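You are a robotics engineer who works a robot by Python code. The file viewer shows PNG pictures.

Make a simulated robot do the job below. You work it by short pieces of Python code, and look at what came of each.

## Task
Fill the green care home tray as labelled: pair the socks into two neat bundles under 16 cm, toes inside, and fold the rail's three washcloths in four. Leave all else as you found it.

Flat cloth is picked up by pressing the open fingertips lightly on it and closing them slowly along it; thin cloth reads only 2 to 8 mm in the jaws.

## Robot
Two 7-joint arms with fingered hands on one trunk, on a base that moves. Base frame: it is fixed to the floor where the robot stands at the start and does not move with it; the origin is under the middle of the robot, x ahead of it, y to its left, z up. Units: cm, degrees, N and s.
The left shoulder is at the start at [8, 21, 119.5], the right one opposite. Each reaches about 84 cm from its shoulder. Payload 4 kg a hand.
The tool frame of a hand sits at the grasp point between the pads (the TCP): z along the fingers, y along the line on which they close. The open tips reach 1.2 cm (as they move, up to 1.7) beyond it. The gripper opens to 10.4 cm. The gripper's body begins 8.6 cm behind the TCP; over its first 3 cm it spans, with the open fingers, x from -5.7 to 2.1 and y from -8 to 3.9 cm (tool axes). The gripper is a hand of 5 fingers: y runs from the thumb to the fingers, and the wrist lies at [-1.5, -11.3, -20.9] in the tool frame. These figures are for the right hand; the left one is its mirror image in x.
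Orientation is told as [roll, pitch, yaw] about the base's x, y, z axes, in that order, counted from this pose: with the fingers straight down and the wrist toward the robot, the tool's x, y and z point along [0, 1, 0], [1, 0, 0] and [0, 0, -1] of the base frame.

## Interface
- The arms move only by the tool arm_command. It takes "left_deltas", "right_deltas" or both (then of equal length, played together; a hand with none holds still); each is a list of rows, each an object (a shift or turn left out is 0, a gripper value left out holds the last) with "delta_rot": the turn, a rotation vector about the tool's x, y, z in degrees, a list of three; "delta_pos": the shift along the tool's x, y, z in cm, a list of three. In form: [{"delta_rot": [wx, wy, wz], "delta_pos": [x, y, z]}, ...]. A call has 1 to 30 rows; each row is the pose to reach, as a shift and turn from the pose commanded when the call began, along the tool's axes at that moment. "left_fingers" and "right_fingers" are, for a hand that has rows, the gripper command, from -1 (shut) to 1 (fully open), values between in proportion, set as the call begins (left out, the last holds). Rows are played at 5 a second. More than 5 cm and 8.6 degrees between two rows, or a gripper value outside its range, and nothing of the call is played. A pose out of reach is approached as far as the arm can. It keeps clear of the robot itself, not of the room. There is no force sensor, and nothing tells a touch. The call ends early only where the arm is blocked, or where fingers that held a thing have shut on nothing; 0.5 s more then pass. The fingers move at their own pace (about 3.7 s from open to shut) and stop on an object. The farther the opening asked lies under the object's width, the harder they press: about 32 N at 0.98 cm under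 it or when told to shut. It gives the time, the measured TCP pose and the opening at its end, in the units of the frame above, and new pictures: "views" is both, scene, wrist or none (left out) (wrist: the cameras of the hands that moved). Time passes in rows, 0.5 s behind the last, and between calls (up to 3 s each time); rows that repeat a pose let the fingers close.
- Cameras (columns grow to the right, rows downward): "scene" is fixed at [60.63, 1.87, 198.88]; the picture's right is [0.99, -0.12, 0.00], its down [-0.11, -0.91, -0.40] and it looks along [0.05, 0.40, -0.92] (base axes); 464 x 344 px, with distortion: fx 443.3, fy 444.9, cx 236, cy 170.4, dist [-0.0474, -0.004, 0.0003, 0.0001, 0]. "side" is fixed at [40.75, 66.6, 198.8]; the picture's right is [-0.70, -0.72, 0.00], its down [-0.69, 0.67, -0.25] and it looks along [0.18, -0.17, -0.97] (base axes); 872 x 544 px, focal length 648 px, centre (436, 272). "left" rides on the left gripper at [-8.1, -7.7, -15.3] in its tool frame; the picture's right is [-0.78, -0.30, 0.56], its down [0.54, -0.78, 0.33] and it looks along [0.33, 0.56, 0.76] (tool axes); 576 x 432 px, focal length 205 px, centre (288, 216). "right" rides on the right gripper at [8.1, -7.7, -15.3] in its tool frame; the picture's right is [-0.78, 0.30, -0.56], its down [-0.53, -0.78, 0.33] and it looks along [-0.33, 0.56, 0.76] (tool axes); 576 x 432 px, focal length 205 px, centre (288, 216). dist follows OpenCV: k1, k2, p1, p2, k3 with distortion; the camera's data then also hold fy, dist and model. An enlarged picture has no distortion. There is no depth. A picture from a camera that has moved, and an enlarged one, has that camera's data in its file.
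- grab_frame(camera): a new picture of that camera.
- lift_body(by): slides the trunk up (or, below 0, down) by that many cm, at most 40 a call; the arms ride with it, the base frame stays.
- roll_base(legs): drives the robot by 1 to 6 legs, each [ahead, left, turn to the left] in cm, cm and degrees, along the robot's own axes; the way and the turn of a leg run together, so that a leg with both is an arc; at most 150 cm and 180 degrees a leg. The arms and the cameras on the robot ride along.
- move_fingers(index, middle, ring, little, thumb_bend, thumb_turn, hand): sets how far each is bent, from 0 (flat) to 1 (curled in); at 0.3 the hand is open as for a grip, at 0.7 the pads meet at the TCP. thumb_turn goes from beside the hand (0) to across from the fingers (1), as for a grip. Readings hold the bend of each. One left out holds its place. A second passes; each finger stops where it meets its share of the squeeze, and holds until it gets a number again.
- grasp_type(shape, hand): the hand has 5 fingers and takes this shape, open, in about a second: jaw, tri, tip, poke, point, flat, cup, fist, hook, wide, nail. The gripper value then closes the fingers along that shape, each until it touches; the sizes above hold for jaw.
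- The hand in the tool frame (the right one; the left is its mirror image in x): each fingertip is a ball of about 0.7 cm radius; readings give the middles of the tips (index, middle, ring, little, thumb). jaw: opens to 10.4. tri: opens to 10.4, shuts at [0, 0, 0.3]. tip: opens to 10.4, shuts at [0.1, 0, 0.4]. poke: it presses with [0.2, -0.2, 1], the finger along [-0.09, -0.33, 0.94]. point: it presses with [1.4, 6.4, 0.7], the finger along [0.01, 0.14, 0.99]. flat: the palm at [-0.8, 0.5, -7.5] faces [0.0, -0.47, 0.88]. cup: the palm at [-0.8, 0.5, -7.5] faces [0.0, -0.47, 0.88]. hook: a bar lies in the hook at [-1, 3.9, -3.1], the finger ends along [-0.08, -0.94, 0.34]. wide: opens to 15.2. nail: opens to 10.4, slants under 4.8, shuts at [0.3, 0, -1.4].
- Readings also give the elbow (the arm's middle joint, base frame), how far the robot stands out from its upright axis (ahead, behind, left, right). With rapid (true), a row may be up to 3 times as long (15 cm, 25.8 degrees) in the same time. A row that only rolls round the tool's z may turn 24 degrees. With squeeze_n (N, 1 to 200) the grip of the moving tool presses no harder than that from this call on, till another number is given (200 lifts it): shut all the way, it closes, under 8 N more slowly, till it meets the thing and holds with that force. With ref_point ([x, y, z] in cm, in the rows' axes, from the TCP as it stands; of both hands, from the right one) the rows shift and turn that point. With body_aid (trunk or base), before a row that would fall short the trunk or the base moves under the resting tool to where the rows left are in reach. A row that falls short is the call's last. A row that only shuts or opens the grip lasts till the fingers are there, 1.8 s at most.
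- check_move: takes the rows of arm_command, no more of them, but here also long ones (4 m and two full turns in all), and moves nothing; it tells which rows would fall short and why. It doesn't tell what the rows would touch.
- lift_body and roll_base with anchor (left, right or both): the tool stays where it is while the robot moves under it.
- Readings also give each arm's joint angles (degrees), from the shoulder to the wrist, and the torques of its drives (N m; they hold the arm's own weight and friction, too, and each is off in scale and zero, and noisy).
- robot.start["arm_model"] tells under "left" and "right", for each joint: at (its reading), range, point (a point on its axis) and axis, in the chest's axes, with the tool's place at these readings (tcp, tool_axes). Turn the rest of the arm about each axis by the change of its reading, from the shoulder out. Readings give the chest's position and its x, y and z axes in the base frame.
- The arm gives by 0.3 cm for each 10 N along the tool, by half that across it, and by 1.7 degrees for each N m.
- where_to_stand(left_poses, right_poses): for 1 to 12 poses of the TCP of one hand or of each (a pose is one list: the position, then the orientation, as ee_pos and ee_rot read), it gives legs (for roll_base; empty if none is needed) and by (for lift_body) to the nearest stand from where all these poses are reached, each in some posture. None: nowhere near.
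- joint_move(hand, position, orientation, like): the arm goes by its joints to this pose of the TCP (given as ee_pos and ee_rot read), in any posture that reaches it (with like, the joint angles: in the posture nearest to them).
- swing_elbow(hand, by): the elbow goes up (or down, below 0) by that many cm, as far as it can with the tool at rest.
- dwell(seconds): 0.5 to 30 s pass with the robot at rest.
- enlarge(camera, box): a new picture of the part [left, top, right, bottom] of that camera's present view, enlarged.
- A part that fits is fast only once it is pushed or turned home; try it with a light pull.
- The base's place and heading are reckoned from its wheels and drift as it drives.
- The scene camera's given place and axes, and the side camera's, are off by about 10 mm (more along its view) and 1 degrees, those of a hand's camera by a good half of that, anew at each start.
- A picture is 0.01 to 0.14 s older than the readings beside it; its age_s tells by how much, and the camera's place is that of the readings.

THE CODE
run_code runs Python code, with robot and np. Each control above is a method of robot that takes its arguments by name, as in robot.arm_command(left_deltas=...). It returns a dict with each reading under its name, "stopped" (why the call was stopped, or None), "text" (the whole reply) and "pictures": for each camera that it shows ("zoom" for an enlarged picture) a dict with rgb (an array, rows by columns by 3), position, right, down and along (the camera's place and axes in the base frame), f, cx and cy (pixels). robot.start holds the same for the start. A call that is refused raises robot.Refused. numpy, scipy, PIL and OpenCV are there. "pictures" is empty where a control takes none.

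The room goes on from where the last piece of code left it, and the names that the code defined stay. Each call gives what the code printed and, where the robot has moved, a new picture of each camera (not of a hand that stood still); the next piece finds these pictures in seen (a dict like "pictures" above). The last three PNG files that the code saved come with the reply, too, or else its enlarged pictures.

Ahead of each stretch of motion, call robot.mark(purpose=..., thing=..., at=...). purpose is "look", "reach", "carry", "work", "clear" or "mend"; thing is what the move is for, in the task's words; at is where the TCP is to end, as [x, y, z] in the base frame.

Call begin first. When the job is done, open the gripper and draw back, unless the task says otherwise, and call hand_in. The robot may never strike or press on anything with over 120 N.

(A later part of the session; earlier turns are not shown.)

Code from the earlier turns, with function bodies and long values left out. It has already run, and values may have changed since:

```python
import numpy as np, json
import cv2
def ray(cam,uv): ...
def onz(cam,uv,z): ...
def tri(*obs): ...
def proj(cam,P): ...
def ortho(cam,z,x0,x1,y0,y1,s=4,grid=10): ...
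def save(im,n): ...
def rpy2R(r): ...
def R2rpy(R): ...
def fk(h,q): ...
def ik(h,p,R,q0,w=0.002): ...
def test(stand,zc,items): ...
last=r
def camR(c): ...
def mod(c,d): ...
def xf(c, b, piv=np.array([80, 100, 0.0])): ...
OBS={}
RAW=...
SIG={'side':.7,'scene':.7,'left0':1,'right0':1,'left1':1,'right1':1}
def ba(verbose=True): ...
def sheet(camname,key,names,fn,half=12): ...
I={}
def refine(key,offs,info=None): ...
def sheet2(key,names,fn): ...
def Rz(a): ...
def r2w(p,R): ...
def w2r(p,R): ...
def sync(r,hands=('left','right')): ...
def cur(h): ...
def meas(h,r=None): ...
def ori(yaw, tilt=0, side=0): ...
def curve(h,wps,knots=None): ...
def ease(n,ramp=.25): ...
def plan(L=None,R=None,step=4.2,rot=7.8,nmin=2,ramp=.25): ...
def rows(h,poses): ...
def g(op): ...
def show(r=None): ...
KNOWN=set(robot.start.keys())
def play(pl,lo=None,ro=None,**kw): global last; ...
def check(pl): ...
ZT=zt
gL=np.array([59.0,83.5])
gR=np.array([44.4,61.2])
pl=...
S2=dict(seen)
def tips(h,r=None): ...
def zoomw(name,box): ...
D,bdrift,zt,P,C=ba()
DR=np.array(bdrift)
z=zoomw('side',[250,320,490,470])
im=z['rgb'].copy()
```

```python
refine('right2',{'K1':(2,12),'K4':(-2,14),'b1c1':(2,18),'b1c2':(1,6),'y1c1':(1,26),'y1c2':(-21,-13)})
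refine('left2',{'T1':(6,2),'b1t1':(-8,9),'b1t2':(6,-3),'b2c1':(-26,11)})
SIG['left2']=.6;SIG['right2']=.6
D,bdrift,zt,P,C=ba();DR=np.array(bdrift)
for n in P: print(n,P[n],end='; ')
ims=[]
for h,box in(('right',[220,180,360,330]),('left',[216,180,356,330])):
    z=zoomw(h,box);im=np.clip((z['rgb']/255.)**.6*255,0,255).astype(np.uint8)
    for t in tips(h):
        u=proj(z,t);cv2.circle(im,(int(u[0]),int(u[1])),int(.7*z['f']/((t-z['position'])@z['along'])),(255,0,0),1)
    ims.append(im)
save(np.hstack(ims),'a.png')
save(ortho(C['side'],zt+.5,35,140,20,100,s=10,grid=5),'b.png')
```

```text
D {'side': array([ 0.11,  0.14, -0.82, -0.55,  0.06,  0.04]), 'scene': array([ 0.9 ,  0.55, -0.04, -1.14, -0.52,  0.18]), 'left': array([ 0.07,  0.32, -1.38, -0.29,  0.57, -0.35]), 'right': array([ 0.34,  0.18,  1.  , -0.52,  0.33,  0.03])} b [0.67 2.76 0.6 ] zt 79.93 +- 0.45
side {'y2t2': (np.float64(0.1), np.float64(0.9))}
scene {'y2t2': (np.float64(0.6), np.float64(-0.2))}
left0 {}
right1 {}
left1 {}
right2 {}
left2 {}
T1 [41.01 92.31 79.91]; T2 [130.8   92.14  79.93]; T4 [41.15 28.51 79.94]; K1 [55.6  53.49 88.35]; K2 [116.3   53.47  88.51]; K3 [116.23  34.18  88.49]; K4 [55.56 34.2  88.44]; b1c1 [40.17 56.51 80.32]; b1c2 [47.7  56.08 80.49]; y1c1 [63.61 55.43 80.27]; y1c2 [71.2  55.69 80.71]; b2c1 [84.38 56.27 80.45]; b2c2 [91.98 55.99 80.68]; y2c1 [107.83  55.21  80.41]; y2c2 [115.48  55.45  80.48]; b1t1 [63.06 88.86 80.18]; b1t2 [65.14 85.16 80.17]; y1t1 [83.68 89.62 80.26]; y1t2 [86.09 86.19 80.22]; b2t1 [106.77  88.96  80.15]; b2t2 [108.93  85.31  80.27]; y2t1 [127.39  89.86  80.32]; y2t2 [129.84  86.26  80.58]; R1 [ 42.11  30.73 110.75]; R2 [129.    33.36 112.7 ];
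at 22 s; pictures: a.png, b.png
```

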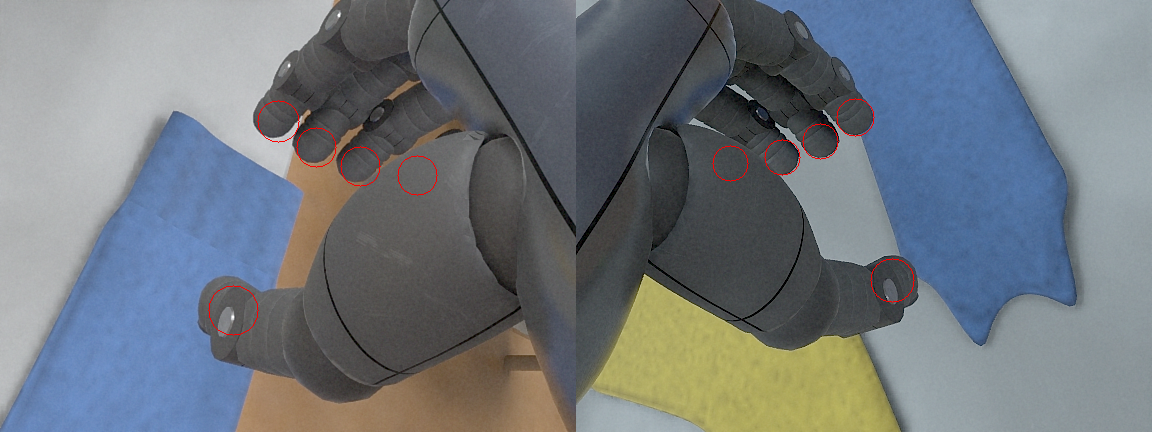

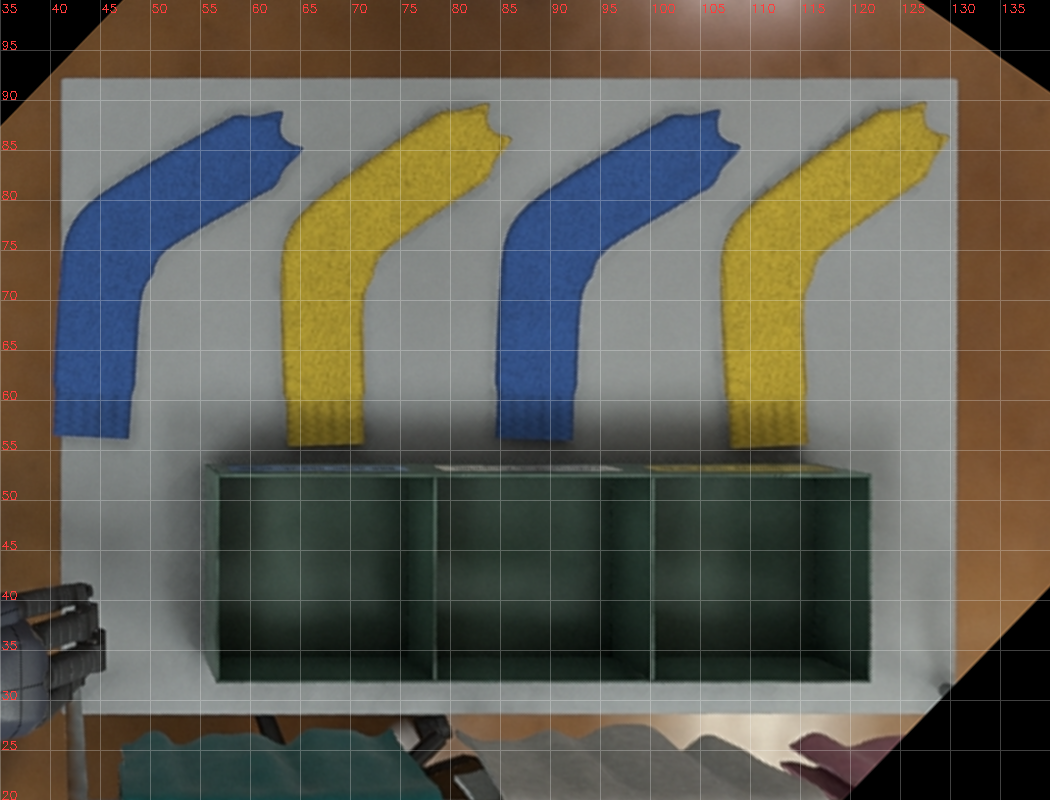

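```python
# refine right mount with own fingertips (weak), keep the rest
ZT=80.0
gL=np.array([59.3,84.4]);gR=np.array([44.4,61.4])
tq0={h:np.array(last[h+'_joint torques']) for h in('left','right')}
pl=plan(L=[((*gL,ZT+4),ori(-150.5)),((*gL,ZT+1.45),)],R=[((*gR,ZT+4),ori(-94)),((*gR,ZT+1.45),)],step=1.8,ramp=.45)
print(len(pl['left']))
play(pl);show()
for h in('left','right'): print(h,tq0[h],np.array(last[h+'_joint torques']),last[h+'_fingertips'])
```

```text
7
EXTRA {"left joints allow a turn about the tool's z of": [20.0, -120.0], "right joints allow a turn about the tool's z of": [110.0, -10.0]}
left p [59.19 84.44 81.47] err [-0.11  0.04  0.02] rpy [   0.4    0.  -150.6] open 4.62 q [  -8.   56. -109.   75.   26.  -40.   57.] elb [ 96.  81. 114.]
right p [44.25 61.51 81.45] err [-0.15  0.11  0.  ] rpy [  0.2   0.2 -93.9] open 4.62 q [  60.   58. -106.   67. -138.   32. -144.] elb [ 34.  97. 114.]
t 23.9 stopped None chest [78.06, 114.73, 129.65]
left [ 0.95 11.75  4.65  1.36 -0.28  0.54 -0.05] [ 1.02 10.54  4.4   1.13 -0.43  0.48  0.05] [[-0.62, 2.96, 0.36], [1.1, 2.98, 0.4], [2.7, 3.1, 0.03], [4.21, 3.34, -1.17], [0.01, -3.07, 0.28]]
right [ 0.16 13.09  5.55  2.31 -0.2  -0.68  0.08] [-0.28 12.55  4.72  2.74 -0.3  -0.65  0.23] [[0.62, 2.98, 0.34], [-1.07, 3.01, 0.41], [-2.73, 3.12, 0.04], [-4.18, 3.28, -1.21], [-0.05, -3.05, 0.3]]
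at 24 s; pictures: scene, right, left, side
```

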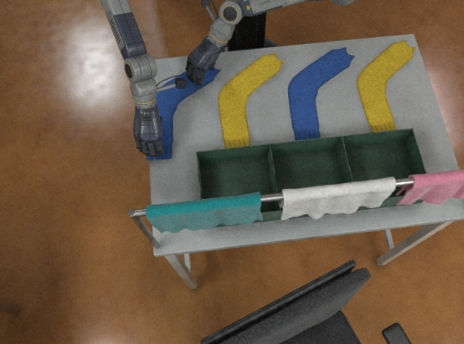

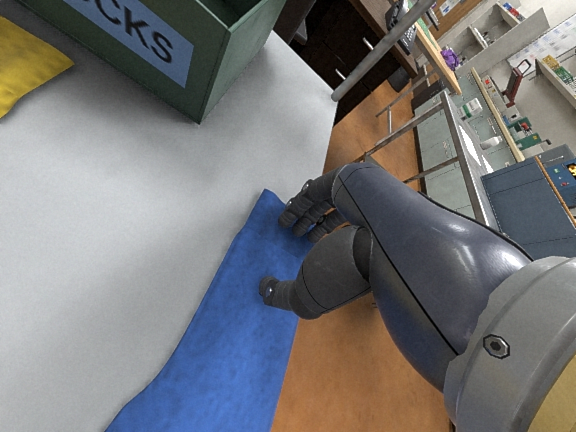

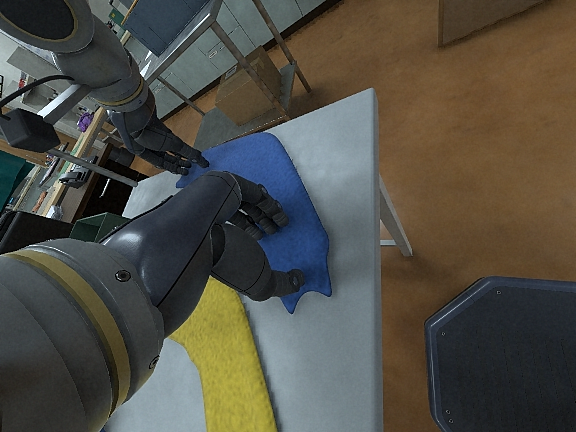

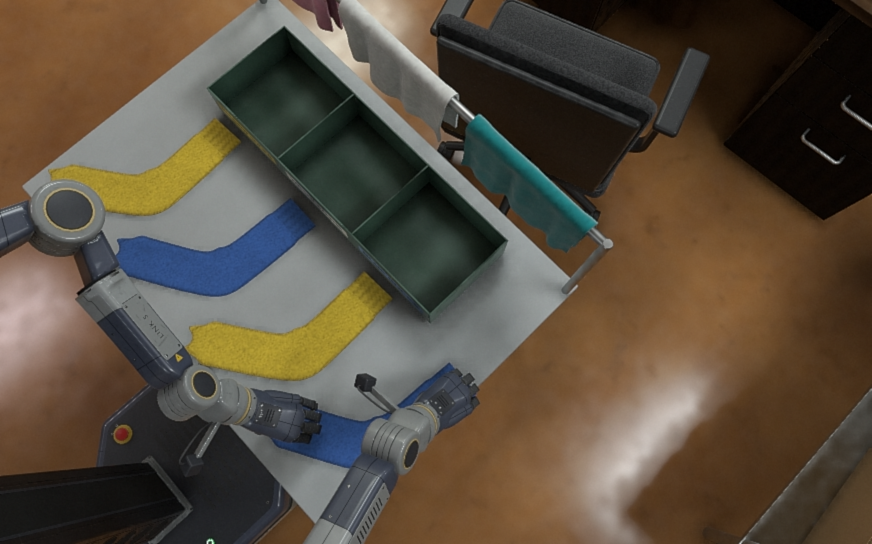

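```python
S3=dict(seen)
RAW['left3']=S3['left'];RAW['right3']=S3['right'];SIG['left3']=.8;SIG['right3']=.8
for k in('left3','right3'): C[k]=xf(mod(RAW[k],D[k[:-1]]),bdrift)
I['right3']=sheet('right','right3',['b1c2','y1c1'],'a.png')
I['left3']=sheet('left','left3',['T1','b1t1','b1t2','b1c1'],'b.png')
def gam(im,gm=.65): return np.clip((im/255.)**gm*255,0,255).astype(np.uint8)
def handzoom(fn='c.png',hands=('right','left'),big=False):
    ims=[]
    for h in hands:
        box={'right':[200,170,387,310+20],'left':[200,170,387,310+20]}[h] if not big else [130,110,446,370]
        ims.append(gam(zoomw(h,box)['rgb']))
    save(np.hstack(ims),fn)
handzoom()
```

```text
at 24 s; pictures: a.png, b.png, c.png
```

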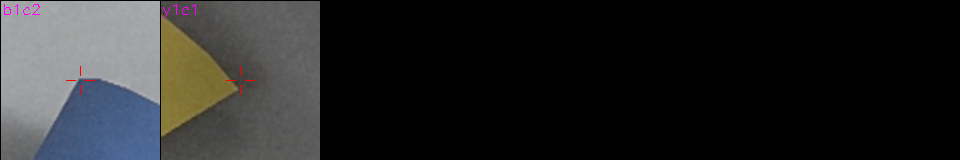

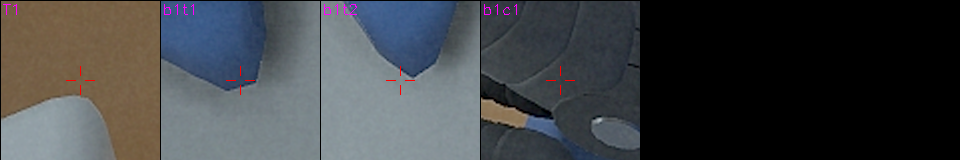

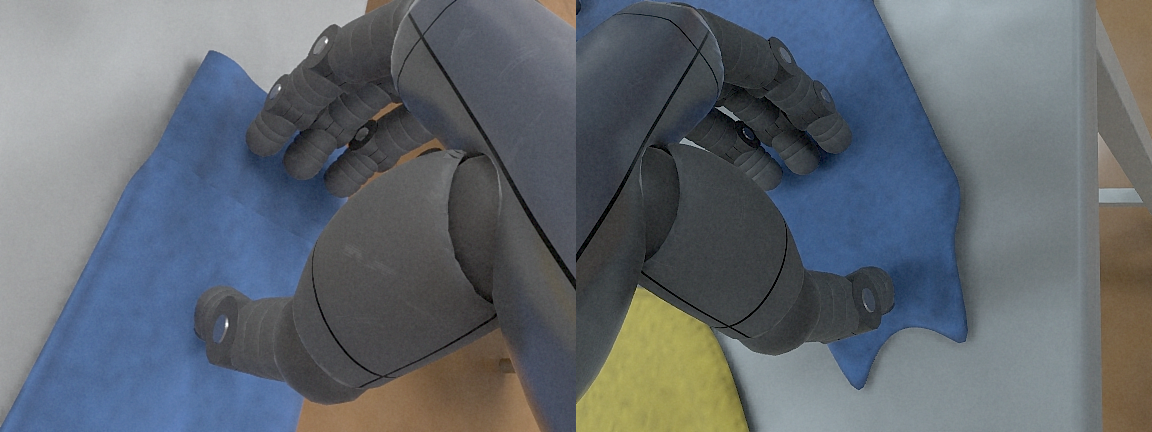

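```python
def hold(hs,n=1,dz=0): return {h:[(cur(h)[0]+[0,0,dz],cur(h)[1])]*n for h in hs}
play(hold(['left','right'],1,-.3));show()
for h in('left','right'): print(h,np.array(last[h+'_joint torques']),last[h+'_fingertips'])
play(hold(['left','right'],1),lo=0,ro=0,squeeze_n=15);show()
for h in('left','right'): print(h,np.array(last[h+'_joint torques']),last[h+'_fingertips'])
handzoom()
```

```text
EXTRA {"left joints allow a turn about the tool's z of": [20.0, -120.0], "right joints allow a turn about the tool's z of": [110.0, -10.0]}
left p [59.16 84.44 81.31] err [-0.14  0.04  0.16] rpy [   0.4   -0.1 -150.6] open 4.62 q [  -8.   56. -109.   75.   25.  -40.   57.] elb [ 96.  81. 113.]
right p [44.27 61.51 81.3 ] err [-0.13  0.11  0.15] rpy [  0.1   0.1 -93.9] open 4.64 q [  59.   58. -106.   66. -138.   32. -144.] elb [ 34.  97. 114.]
t 24.6 stopped None chest [78.09, 114.81, 129.66]
left [ 1.57 10.08  3.19  0.72 -0.14  0.19  0.  ] [[-0.62, 2.96, 0.36], [1.1, 2.98, 0.4], [2.7, 3.1, 0.03], [4.21, 3.34, -1.17], [0.01, -3.07, 0.28]]
right [-0.52 11.64  3.71  2.46  0.07 -0.57  0.15] [[0.62, 2.98, 0.34], [-1.08, 2.96, 0.28], [-2.73, 3.12, 0.04], [-4.18, 3.28, -1.21], [-0.05, -3.05, 0.3]]
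EXTRA {"left joints allow a turn about the tool's z of": [20.0, -120.0], "right joints allow a turn about the tool's z of": [110.0, -10.0]}
left p [59.07 84.41 81.47] err [-0.23  0.01  0.32] rpy [   0.5   -0.3 -150.6] open 0.0 q [  -8.   56. -108.   75.   25.  -40.   57.] elb [ 96.  81. 114.]
right p [44.45 61.57 81.35] err [0.05 0.17 0.2 ] rpy [  0.3   0.2 -93.9] open 0.0 q [  59.   58. -106.   66. -138.   32. -144.] elb [ 34.  97. 114.]
t 27.5 stopped None chest [78.13, 114.86, 129.65]
left [ 0.96  8.73  1.38  0.87  0.42 -0.14 -0.07] [[-0.16, 0.49, 0.53], [1.12, 0.4, 0.63], [2.71, 0.02, 0.16], [4.31, 0.18, -1.26], [0.25, -0.68, 0.42]]
right [ 0.04 11.8   4.07  0.63 -0.4  -0.43  0.02] [[0.51, 0.3, 0.36], [-1.18, 0.26, 0.33], [-2.77, -0.05, 0.02], [-4.17, 0.21, -1.18], [0.08, -1.39, 0.3]]
at 27 s; pictures: scene, right, left, side, c.png
```

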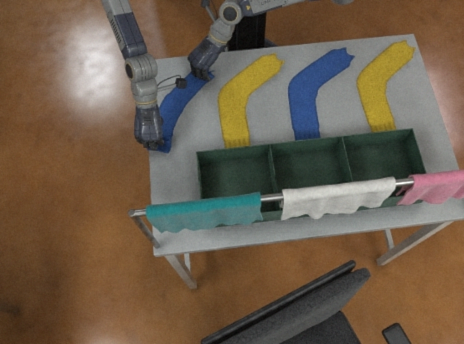

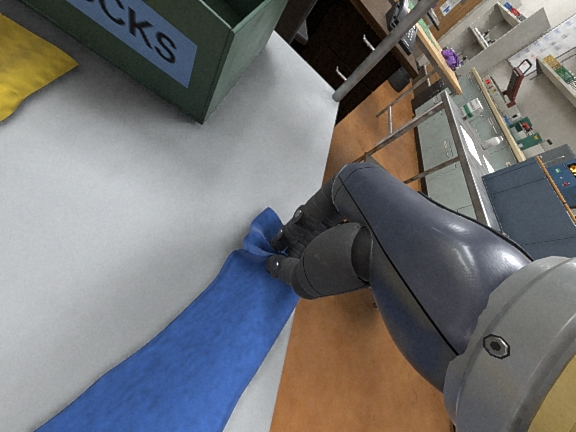

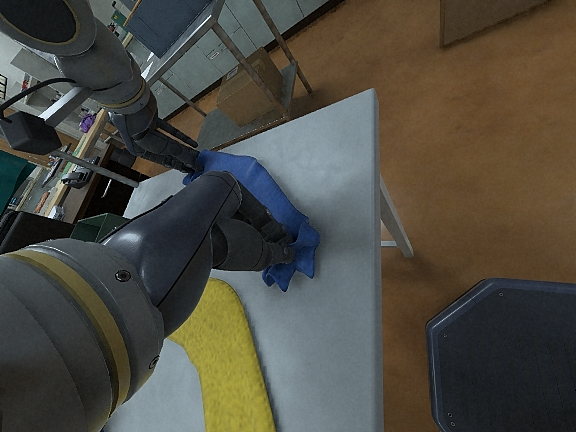

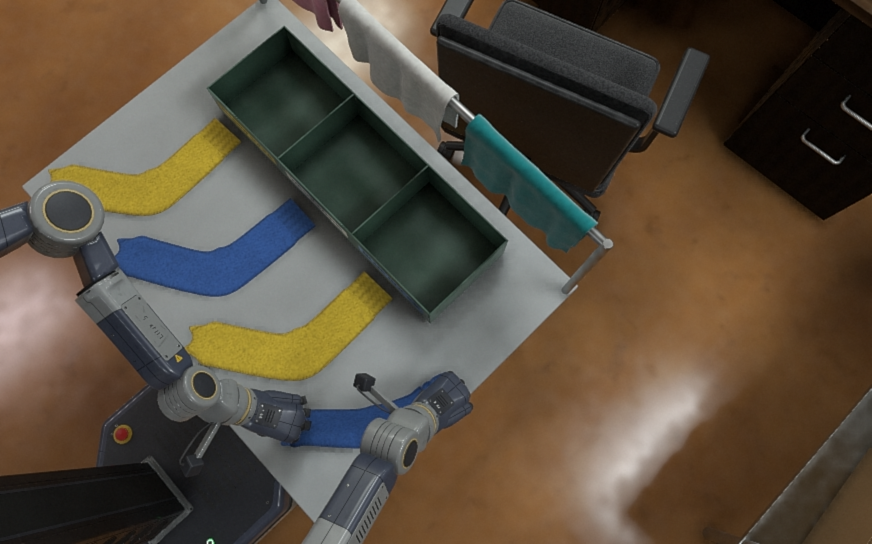

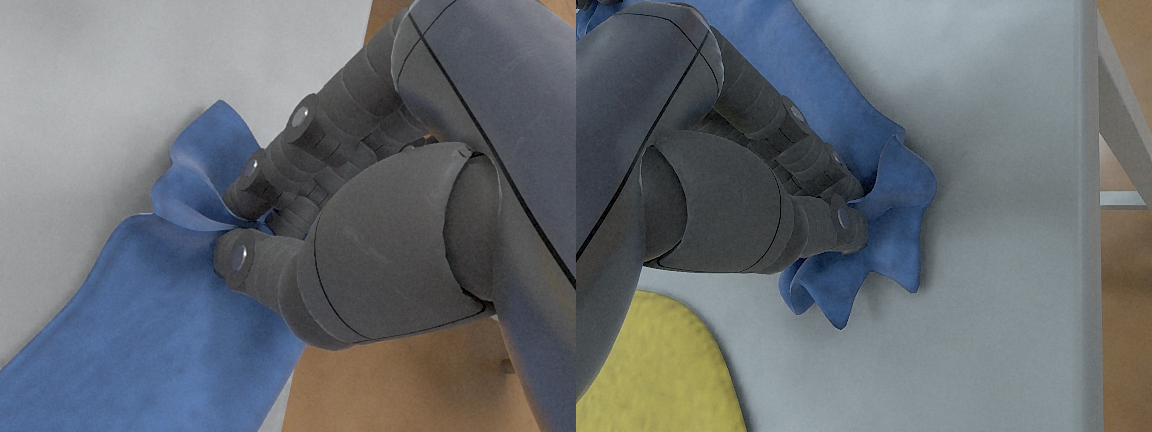

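```python
KNOWN|={"left joints allow a turn about the tool's z of","right joints allow a turn about the tool's z of"}
uL=np.array([np.cos(np.radians(209.5)),np.sin(np.radians(209.5))]);uR=np.array([np.cos(np.radians(86)),np.sin(np.radians(86))])
iL=gL+2.5*uL;iR=gR+1.7*uR
dL=iL+[43.75,.1];dR=iR+[44.2,-.2]
print(dL,dR)
nrm=np.array([dL[1]-dR[1],-(dL[0]-dR[0])]);nrm/=np.linalg.norm(nrm);print(nrm)
pl=plan(L=[((*iL,ZT+8),),((*(iL+[10,0]),ZT+15),),((*(dL-7*nrm),ZT+13),),((*(dL-3*nrm),ZT+7.5),),((*dL,ZT+2.4),)],
        R=[((*iR,ZT+8),),((*(iR+[10,0]),ZT+15),),((*(dR-7*nrm),ZT+13),),((*(dR-3*nrm),ZT+7.5),),((*dR,ZT+2.4),)],step=3.5)
check(pl)
```

```text
[100.87  83.27] [88.72 62.9 ]
[ 0.86 -0.51]
27 rows: every row is in reach
left fingertips at the last pose, as now bent (base frame): [[99.2, 80.3, 82.0], [100.0, 79.2, 81.9], [101.2, 78.0, 82.4], [101.8, 76.5, 83.7], [100.6, 80.6, 82.1]]
right fingertips at the last pose, as now bent (base frame): [[87.9, 59.8, 82.1], [86.2, 60.0, 82.2], [84.7, 60.4, 82.5], [83.3, 60.3, 83.7], [87.6, 61.4, 82.2]]
at 27 s; pictures: scene, side
```

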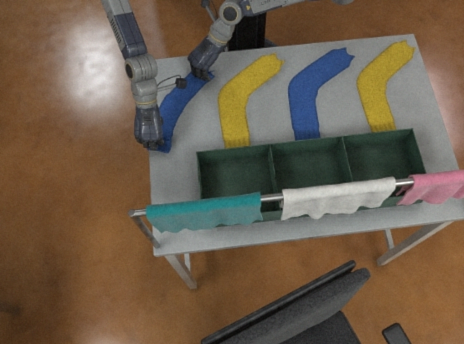

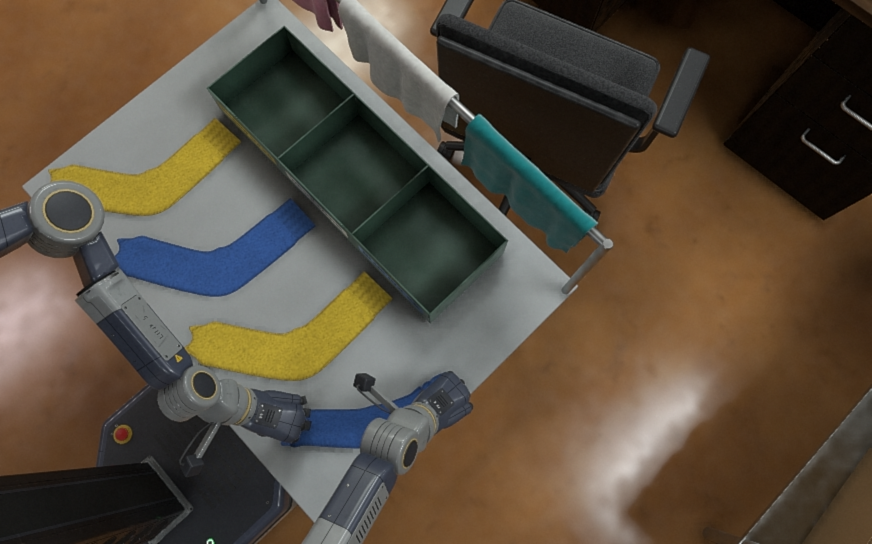

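```python
robot.mark(purpose='carry',thing='blue sock onto its mate',at=[88,60.5,ZT+2.4])
pl=plan(L=[((*iL,ZT+8),),((*(iL+[9,0]),ZT+15),),((*(dL-6*nrm),ZT+13.5),)],
        R=[((*iR,ZT+8),),((*(iR+[9,0]),ZT+15),),((*(dR-6*nrm),ZT+13.5),)],step=3.5)
play(pl);show()
z=zoomw('scene',[230,20,400,150]);save(gam(z['rgb'],.8),'a.png')
```

```text
left p [95.57 86.45 93.55] err [-0.15  0.11  0.05] rpy [  -0.1    0.1 -150.6] open 0.0 q [  66.   97. -140.  124.   39.   -9.   29.] elb [126.  95. 135.]
right p [83.35 66.08 93.54] err [-0.22  0.11  0.04] rpy [  0.    0.2 -93.9] open 0.0 q [   4.   68.  -95.   80. -149.   78.  -92.] elb [ 52.  80. 118.]
t 33.0 stopped None chest [78.37, 114.73, 129.68]
at 33 s; pictures: scene, right, left, side, a.png
```

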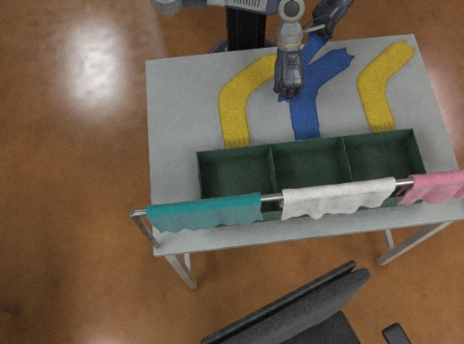

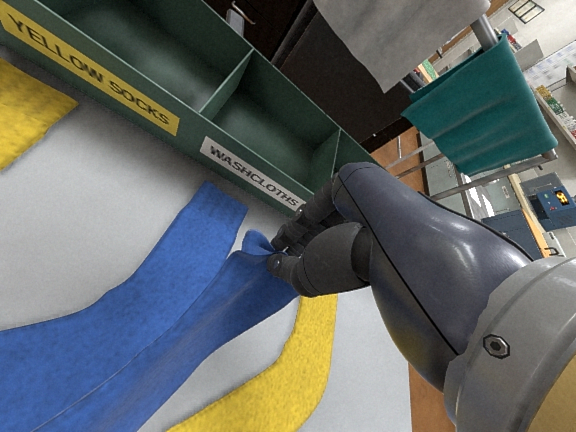

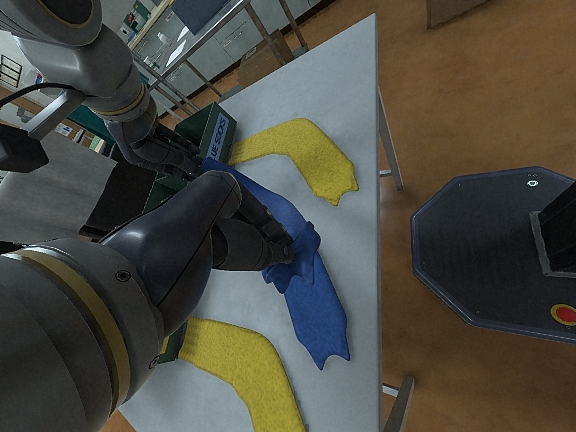

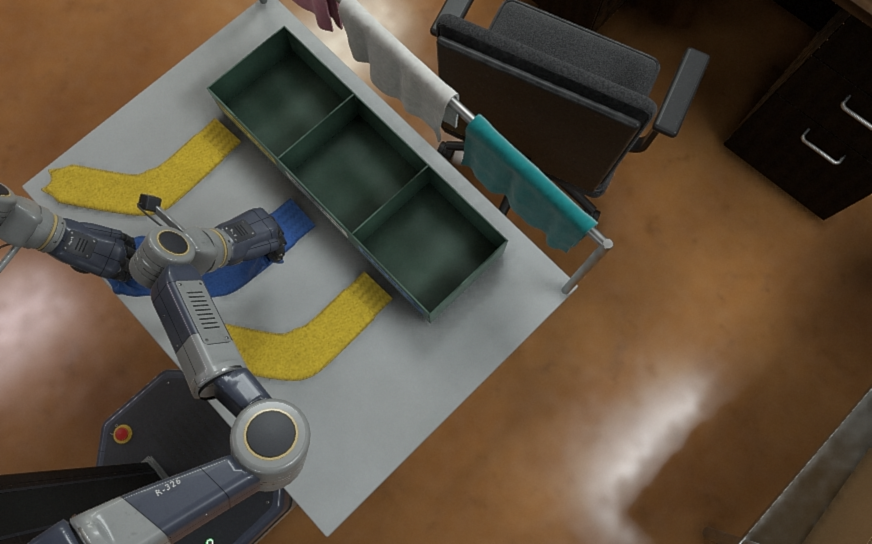

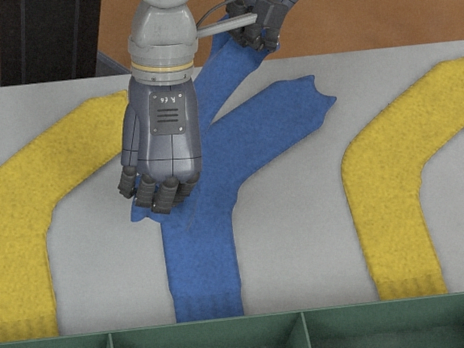

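```python
seq=[(-8,10.2),(-4.2,7.2),(0,2.6)]
pl=plan(L=[((*(dL+a*nrm),ZT+z),) for a,z in seq],R=[((*(dR+a*nrm),ZT+z),) for a,z in seq],step=1.8)
play(pl);show()
z=zoomw('scene',[230,20,400,150]);save(gam(z['rgb'],.8),'a.png')
z=zoomw('side',[90,170,330,320]);save(gam(z['rgb'],.8),'b.png')
handzoom(big=True)
```

```text
left p [100.75  83.41  82.63] err [-0.12  0.14  0.03] rpy [   0.1    0.1 -150.5] open 0.0 q [  76.   75. -140.  100.   99.  -14.  -52.] elb [128. 100. 123.]
right p [88.49 62.99 82.73] err [-0.23  0.1   0.13] rpy [  0.    0.2 -93.9] open 0.0 q [ -14.   63. -101.   48. -146.   58.  -88.] elb [ 61.  81. 116.]
t 36.5 stopped None chest [78.42, 114.74, 129.69]
at 36 s; pictures: scene, right, left, side, a.png, b.png, c.png
```

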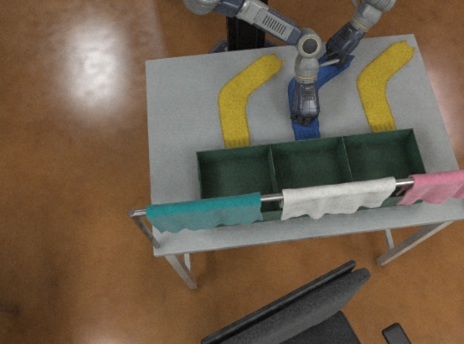

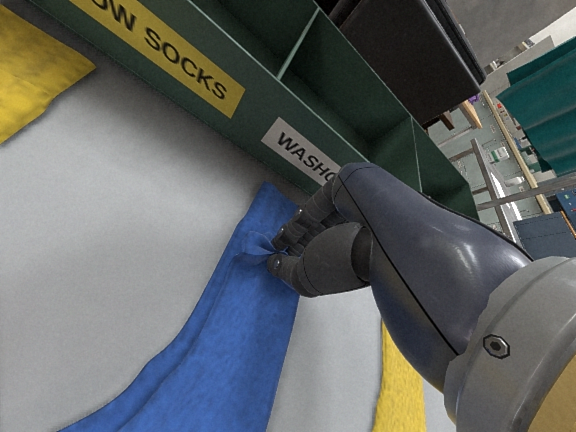

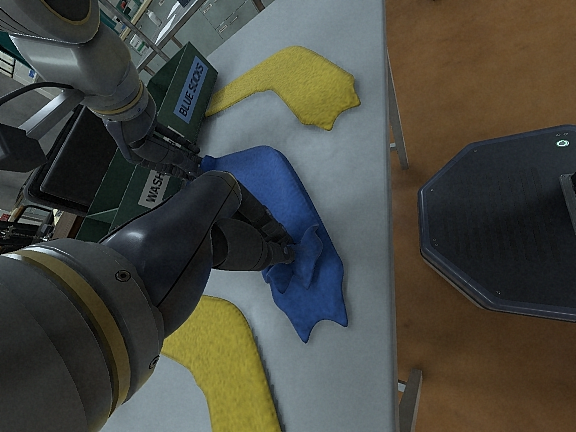

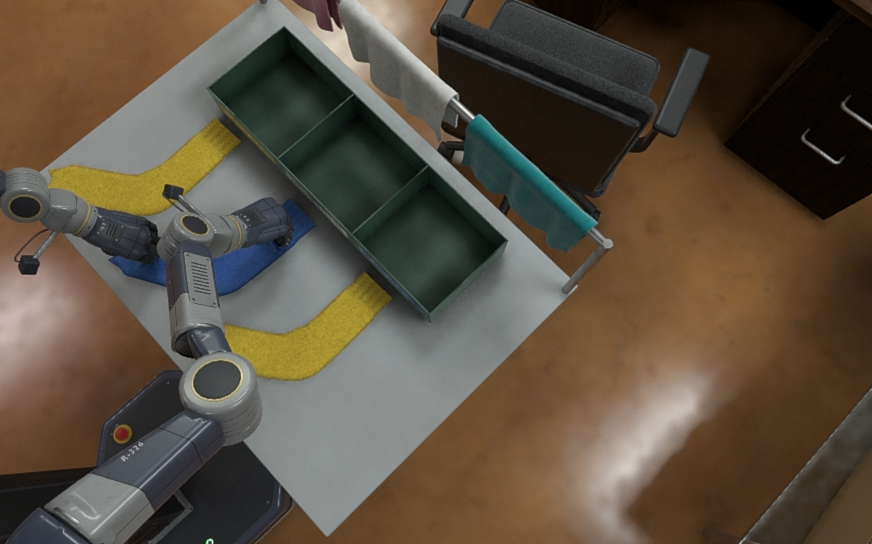

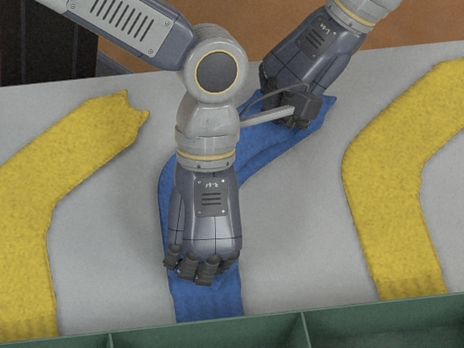

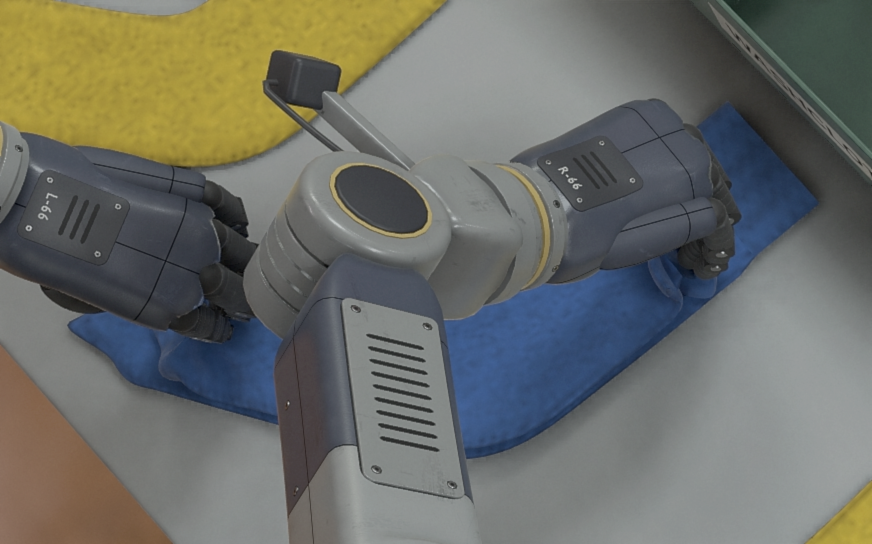

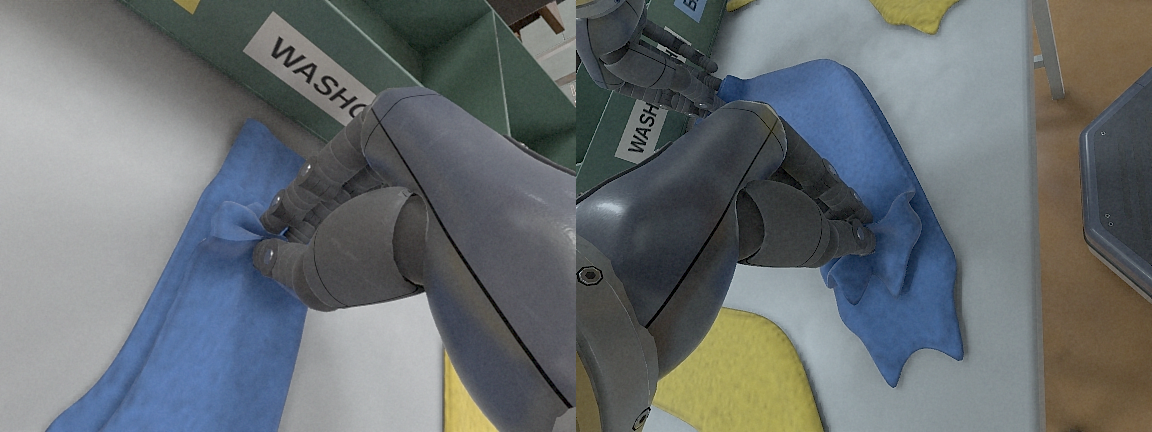

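```python
robot.mark(purpose='clear',thing='blue sock laid on its mate',at=[88,59,ZT+2.2])
nL=dL-2.6*uL;nR=dR-1.9*uR
pl={'left':[(np.r_[dL+(nL-dL)*s,ZT+2.15],cur('left')[1]) for s in np.linspace(0,1,9)],'right':[(np.r_[dR+(nR-dR)*s,ZT+2.1],cur('right')[1]) for s in np.linspace(0,1,9)]}
play(pl,lo=4.8,ro=4.6);show()
z=zoomw('scene',[230,20,400,150]);save(gam(z['rgb'],.8),'a.png')
z=zoomw('side',[90,170,330,320]);save(gam(z['rgb'],.8),'b.png')
handzoom(big=True)
```

```text
left p [103.01  84.62  82.22] err [-0.13  0.07  0.07] rpy [   0.2    0.1 -150.5] open 4.77 q [  85.   72. -137.   99.  100.  -22.  -62.] elb [128. 104. 122.]
right p [88.43 61.09 82.24] err [-0.15  0.09  0.14] rpy [  0.    0.2 -93.9] open 4.55 q [ -16.   63. -100.   41. -144.   55.  -92.] elb [ 62.  81. 116.]
t 38.8 stopped None chest [78.45, 114.75, 129.73]
at 39 s; pictures: scene, right, left, side, a.png, b.png, c.png
```

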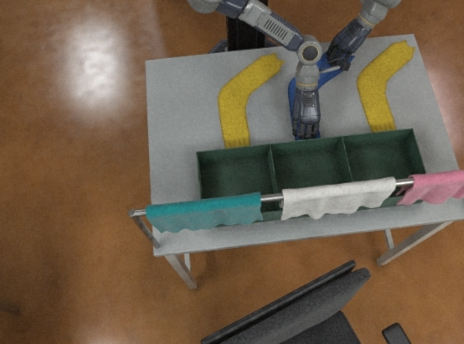

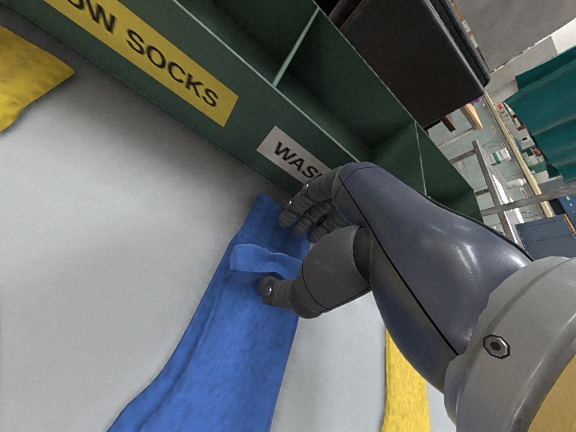

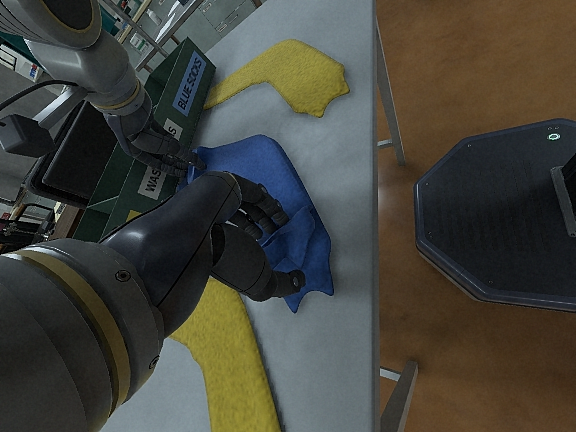

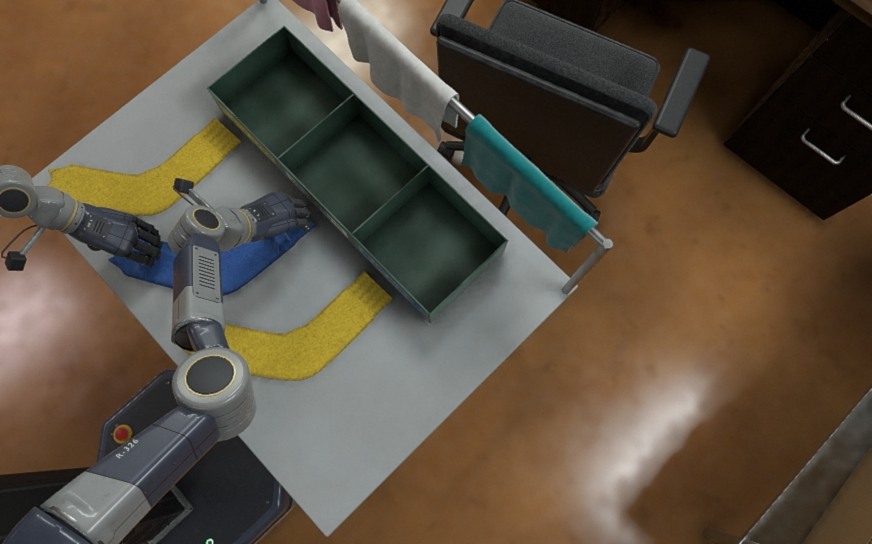

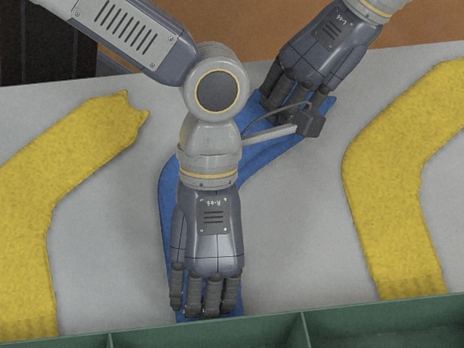

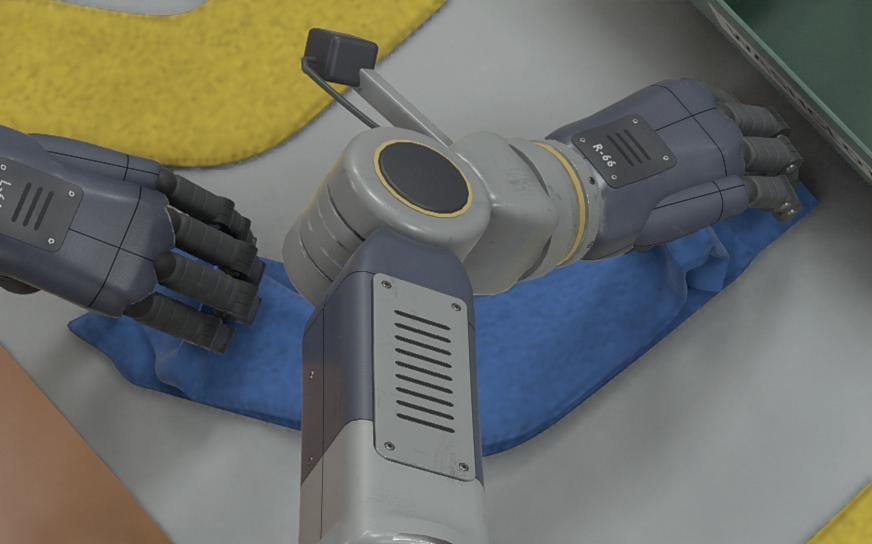

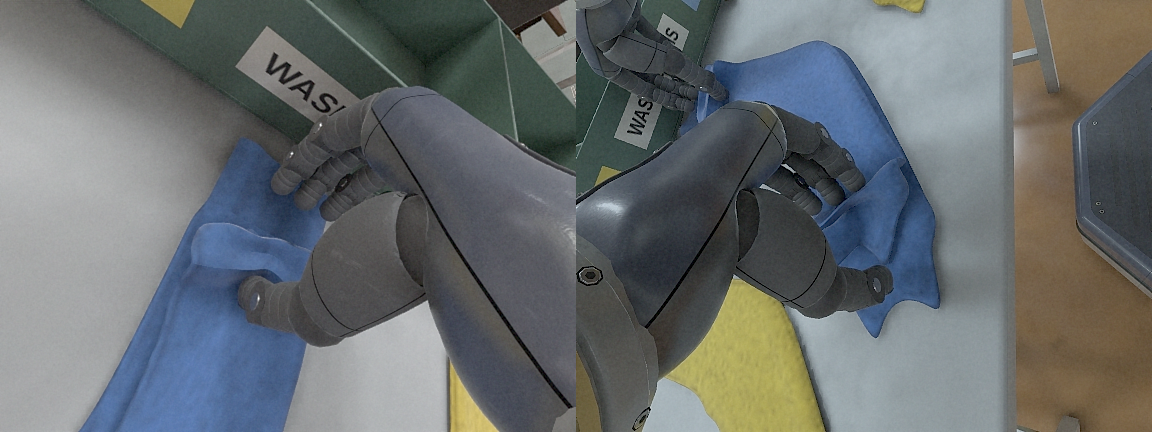

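```python
save(gam(zoomw('right',[210,185,340,300])['rgb'],.55),'a.png')
save(gam(zoomw('left',[240,190,370,320])['rgb'],.55),'b.png')
def camw(name,pic=None):
    c=mod(pic or seen[name],D[name]);return xf(c,DR) if name in('left','right') else c
a=ortho(camw('right'),ZT+1,78,113,52,93,s=14,grid=5);b=ortho(camw('left'),ZT+1,78,113,52,93,s=14,grid=5)
save(gam(np.hstack([a,b])),'c.png')
```

```text
at 39 s; pictures: a.png, b.png, c.png
```

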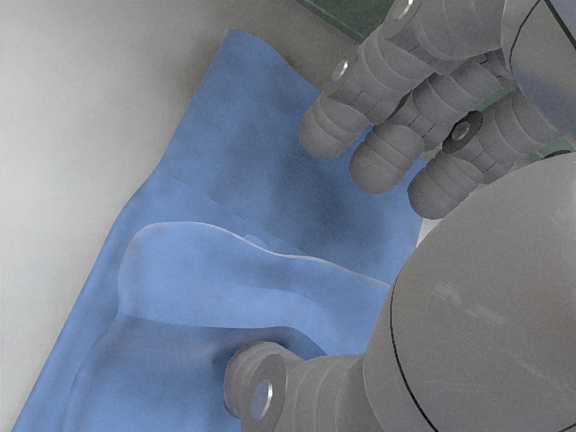

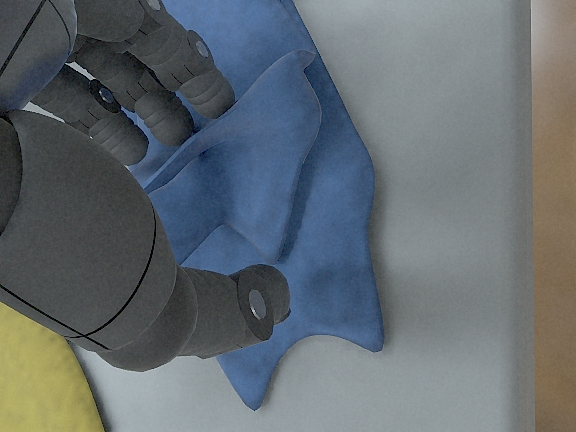

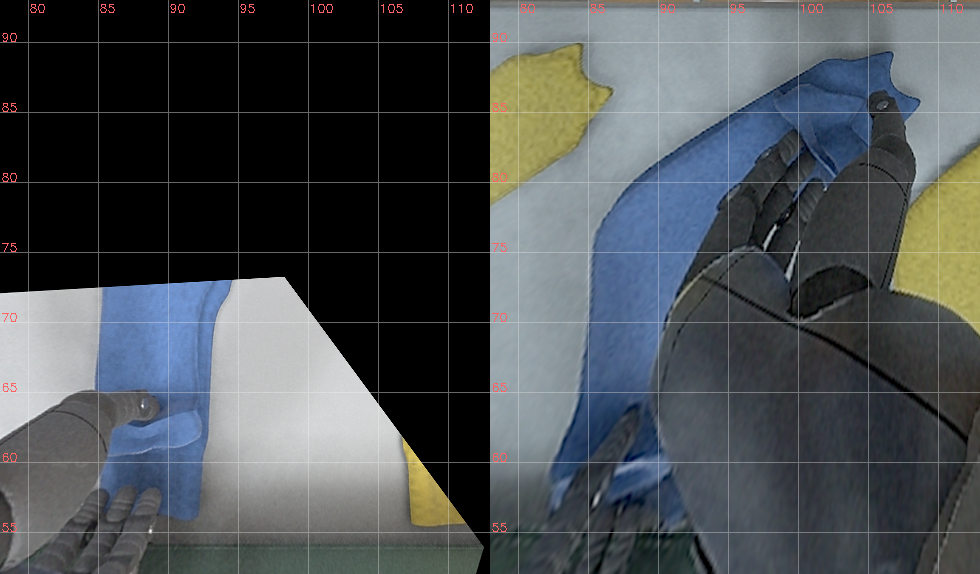

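```python
z=zoomw('side',[215,185,360,276]);save(gam(z['rgb'],.55),'a.png')
z2=zoomw('left',[140,125,236,197]);save(gam(z2['rgb'],.5),'b.png')
save(gam(ortho(z,ZT+1,80,98,52,70,s=35,grid=2),.55),'c.png')
```

```text
at 39 s; pictures: a.png, b.png, c.png
```

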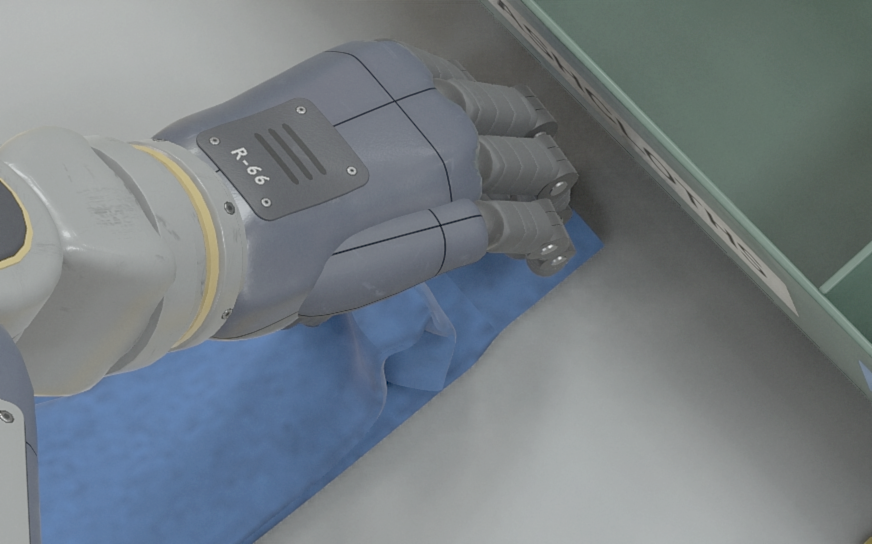

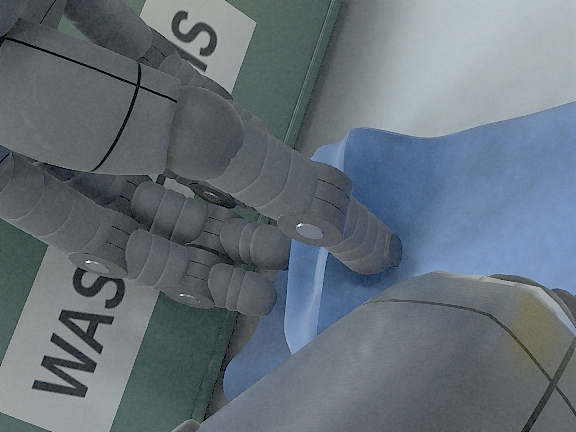

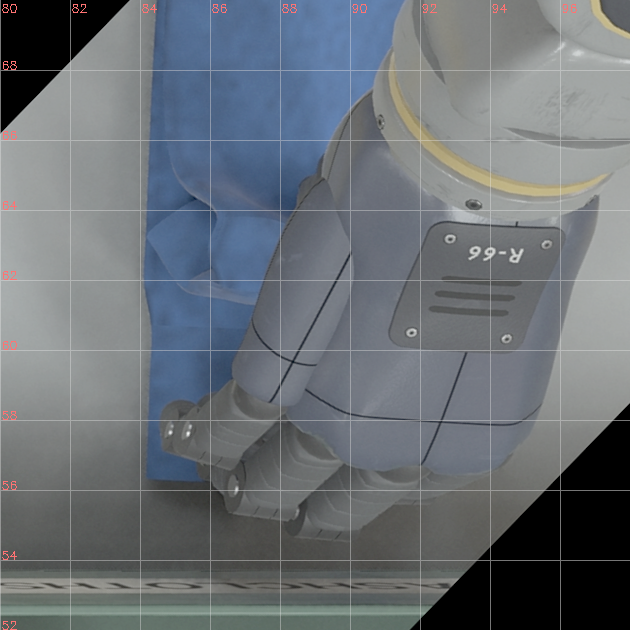

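```python
robot.mark(purpose='work',thing='blue socks: smooth the cuff, pinch both toes',at=[103.5,82,ZT+1.3])
pL=nL-0.5*uL
pl={'left':[(np.r_[nL+(pL-nL)*s,ZT+2.15-.85*s],cur('left')[1]) for s in (.5,1)],'right':[(np.r_[nR,ZT+2.1-.3*s],cur('right')[1]) for s in (.5,1)]}
play(pl);show()
eR=nR-2.6*uR
pl={'left':[(np.r_[pL+1.6*uL*s,ZT+1.3],cur('left')[1]) for s in np.linspace(.12,1,8)],'right':[(np.r_[nR+(eR-nR)*s,ZT+1.8],cur('right')[1]) for s in np.linspace(.12,1,8)]}
play(pl,lo=0,ro=1.5);show()
print(last['left_fingertips'])
z=zoomw('side',[215,185,360,276]);save(gam(z['rgb'],.55),'a.png')
handzoom()
```

```text
left p [103.33  84.85  81.54] err [-0.24  0.06  0.24] rpy [   0.3   -0.1 -150.6] open 4.84 q [  86.   70. -137.   97.  101.  -22.  -65.] elb [128. 105. 121.]
right p [88.38 61.1  81.91] err [-0.2   0.1   0.11] rpy [  0.    0.2 -93.9] open 4.55 q [ -17.   62. -100.   40. -144.   54.  -92.] elb [ 62.  81. 116.]
t 39.5 stopped None chest [78.4, 114.79, 129.74]
left p [102.    84.08  81.59] err [-0.18  0.07  0.29] rpy [   0.2   -0.1 -150.4] open 0.0 q [  82.   70. -137.   98.   98.  -20.  -59.] elb [128. 103. 121.]
right p [88.24 58.6  81.93] err [-0.17  0.2   0.13] rpy [  0.    0.1 -94. ] open 1.47 q [ -20.   63.  -98.   32. -140.   50.  -97.] elb [ 64.  82. 116.]
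t 41.6 stopped None chest [78.39, 114.84, 129.74]
[[-0.74, 0.49, 0.5], [1.11, 0.54, 0.54], [2.79, 0.17, 0.11], [4.32, 0.16, -1.12], [-0.04, -1.1, 0.49]]
at 42 s; pictures: scene, right, left, side, a.png, c.png
```

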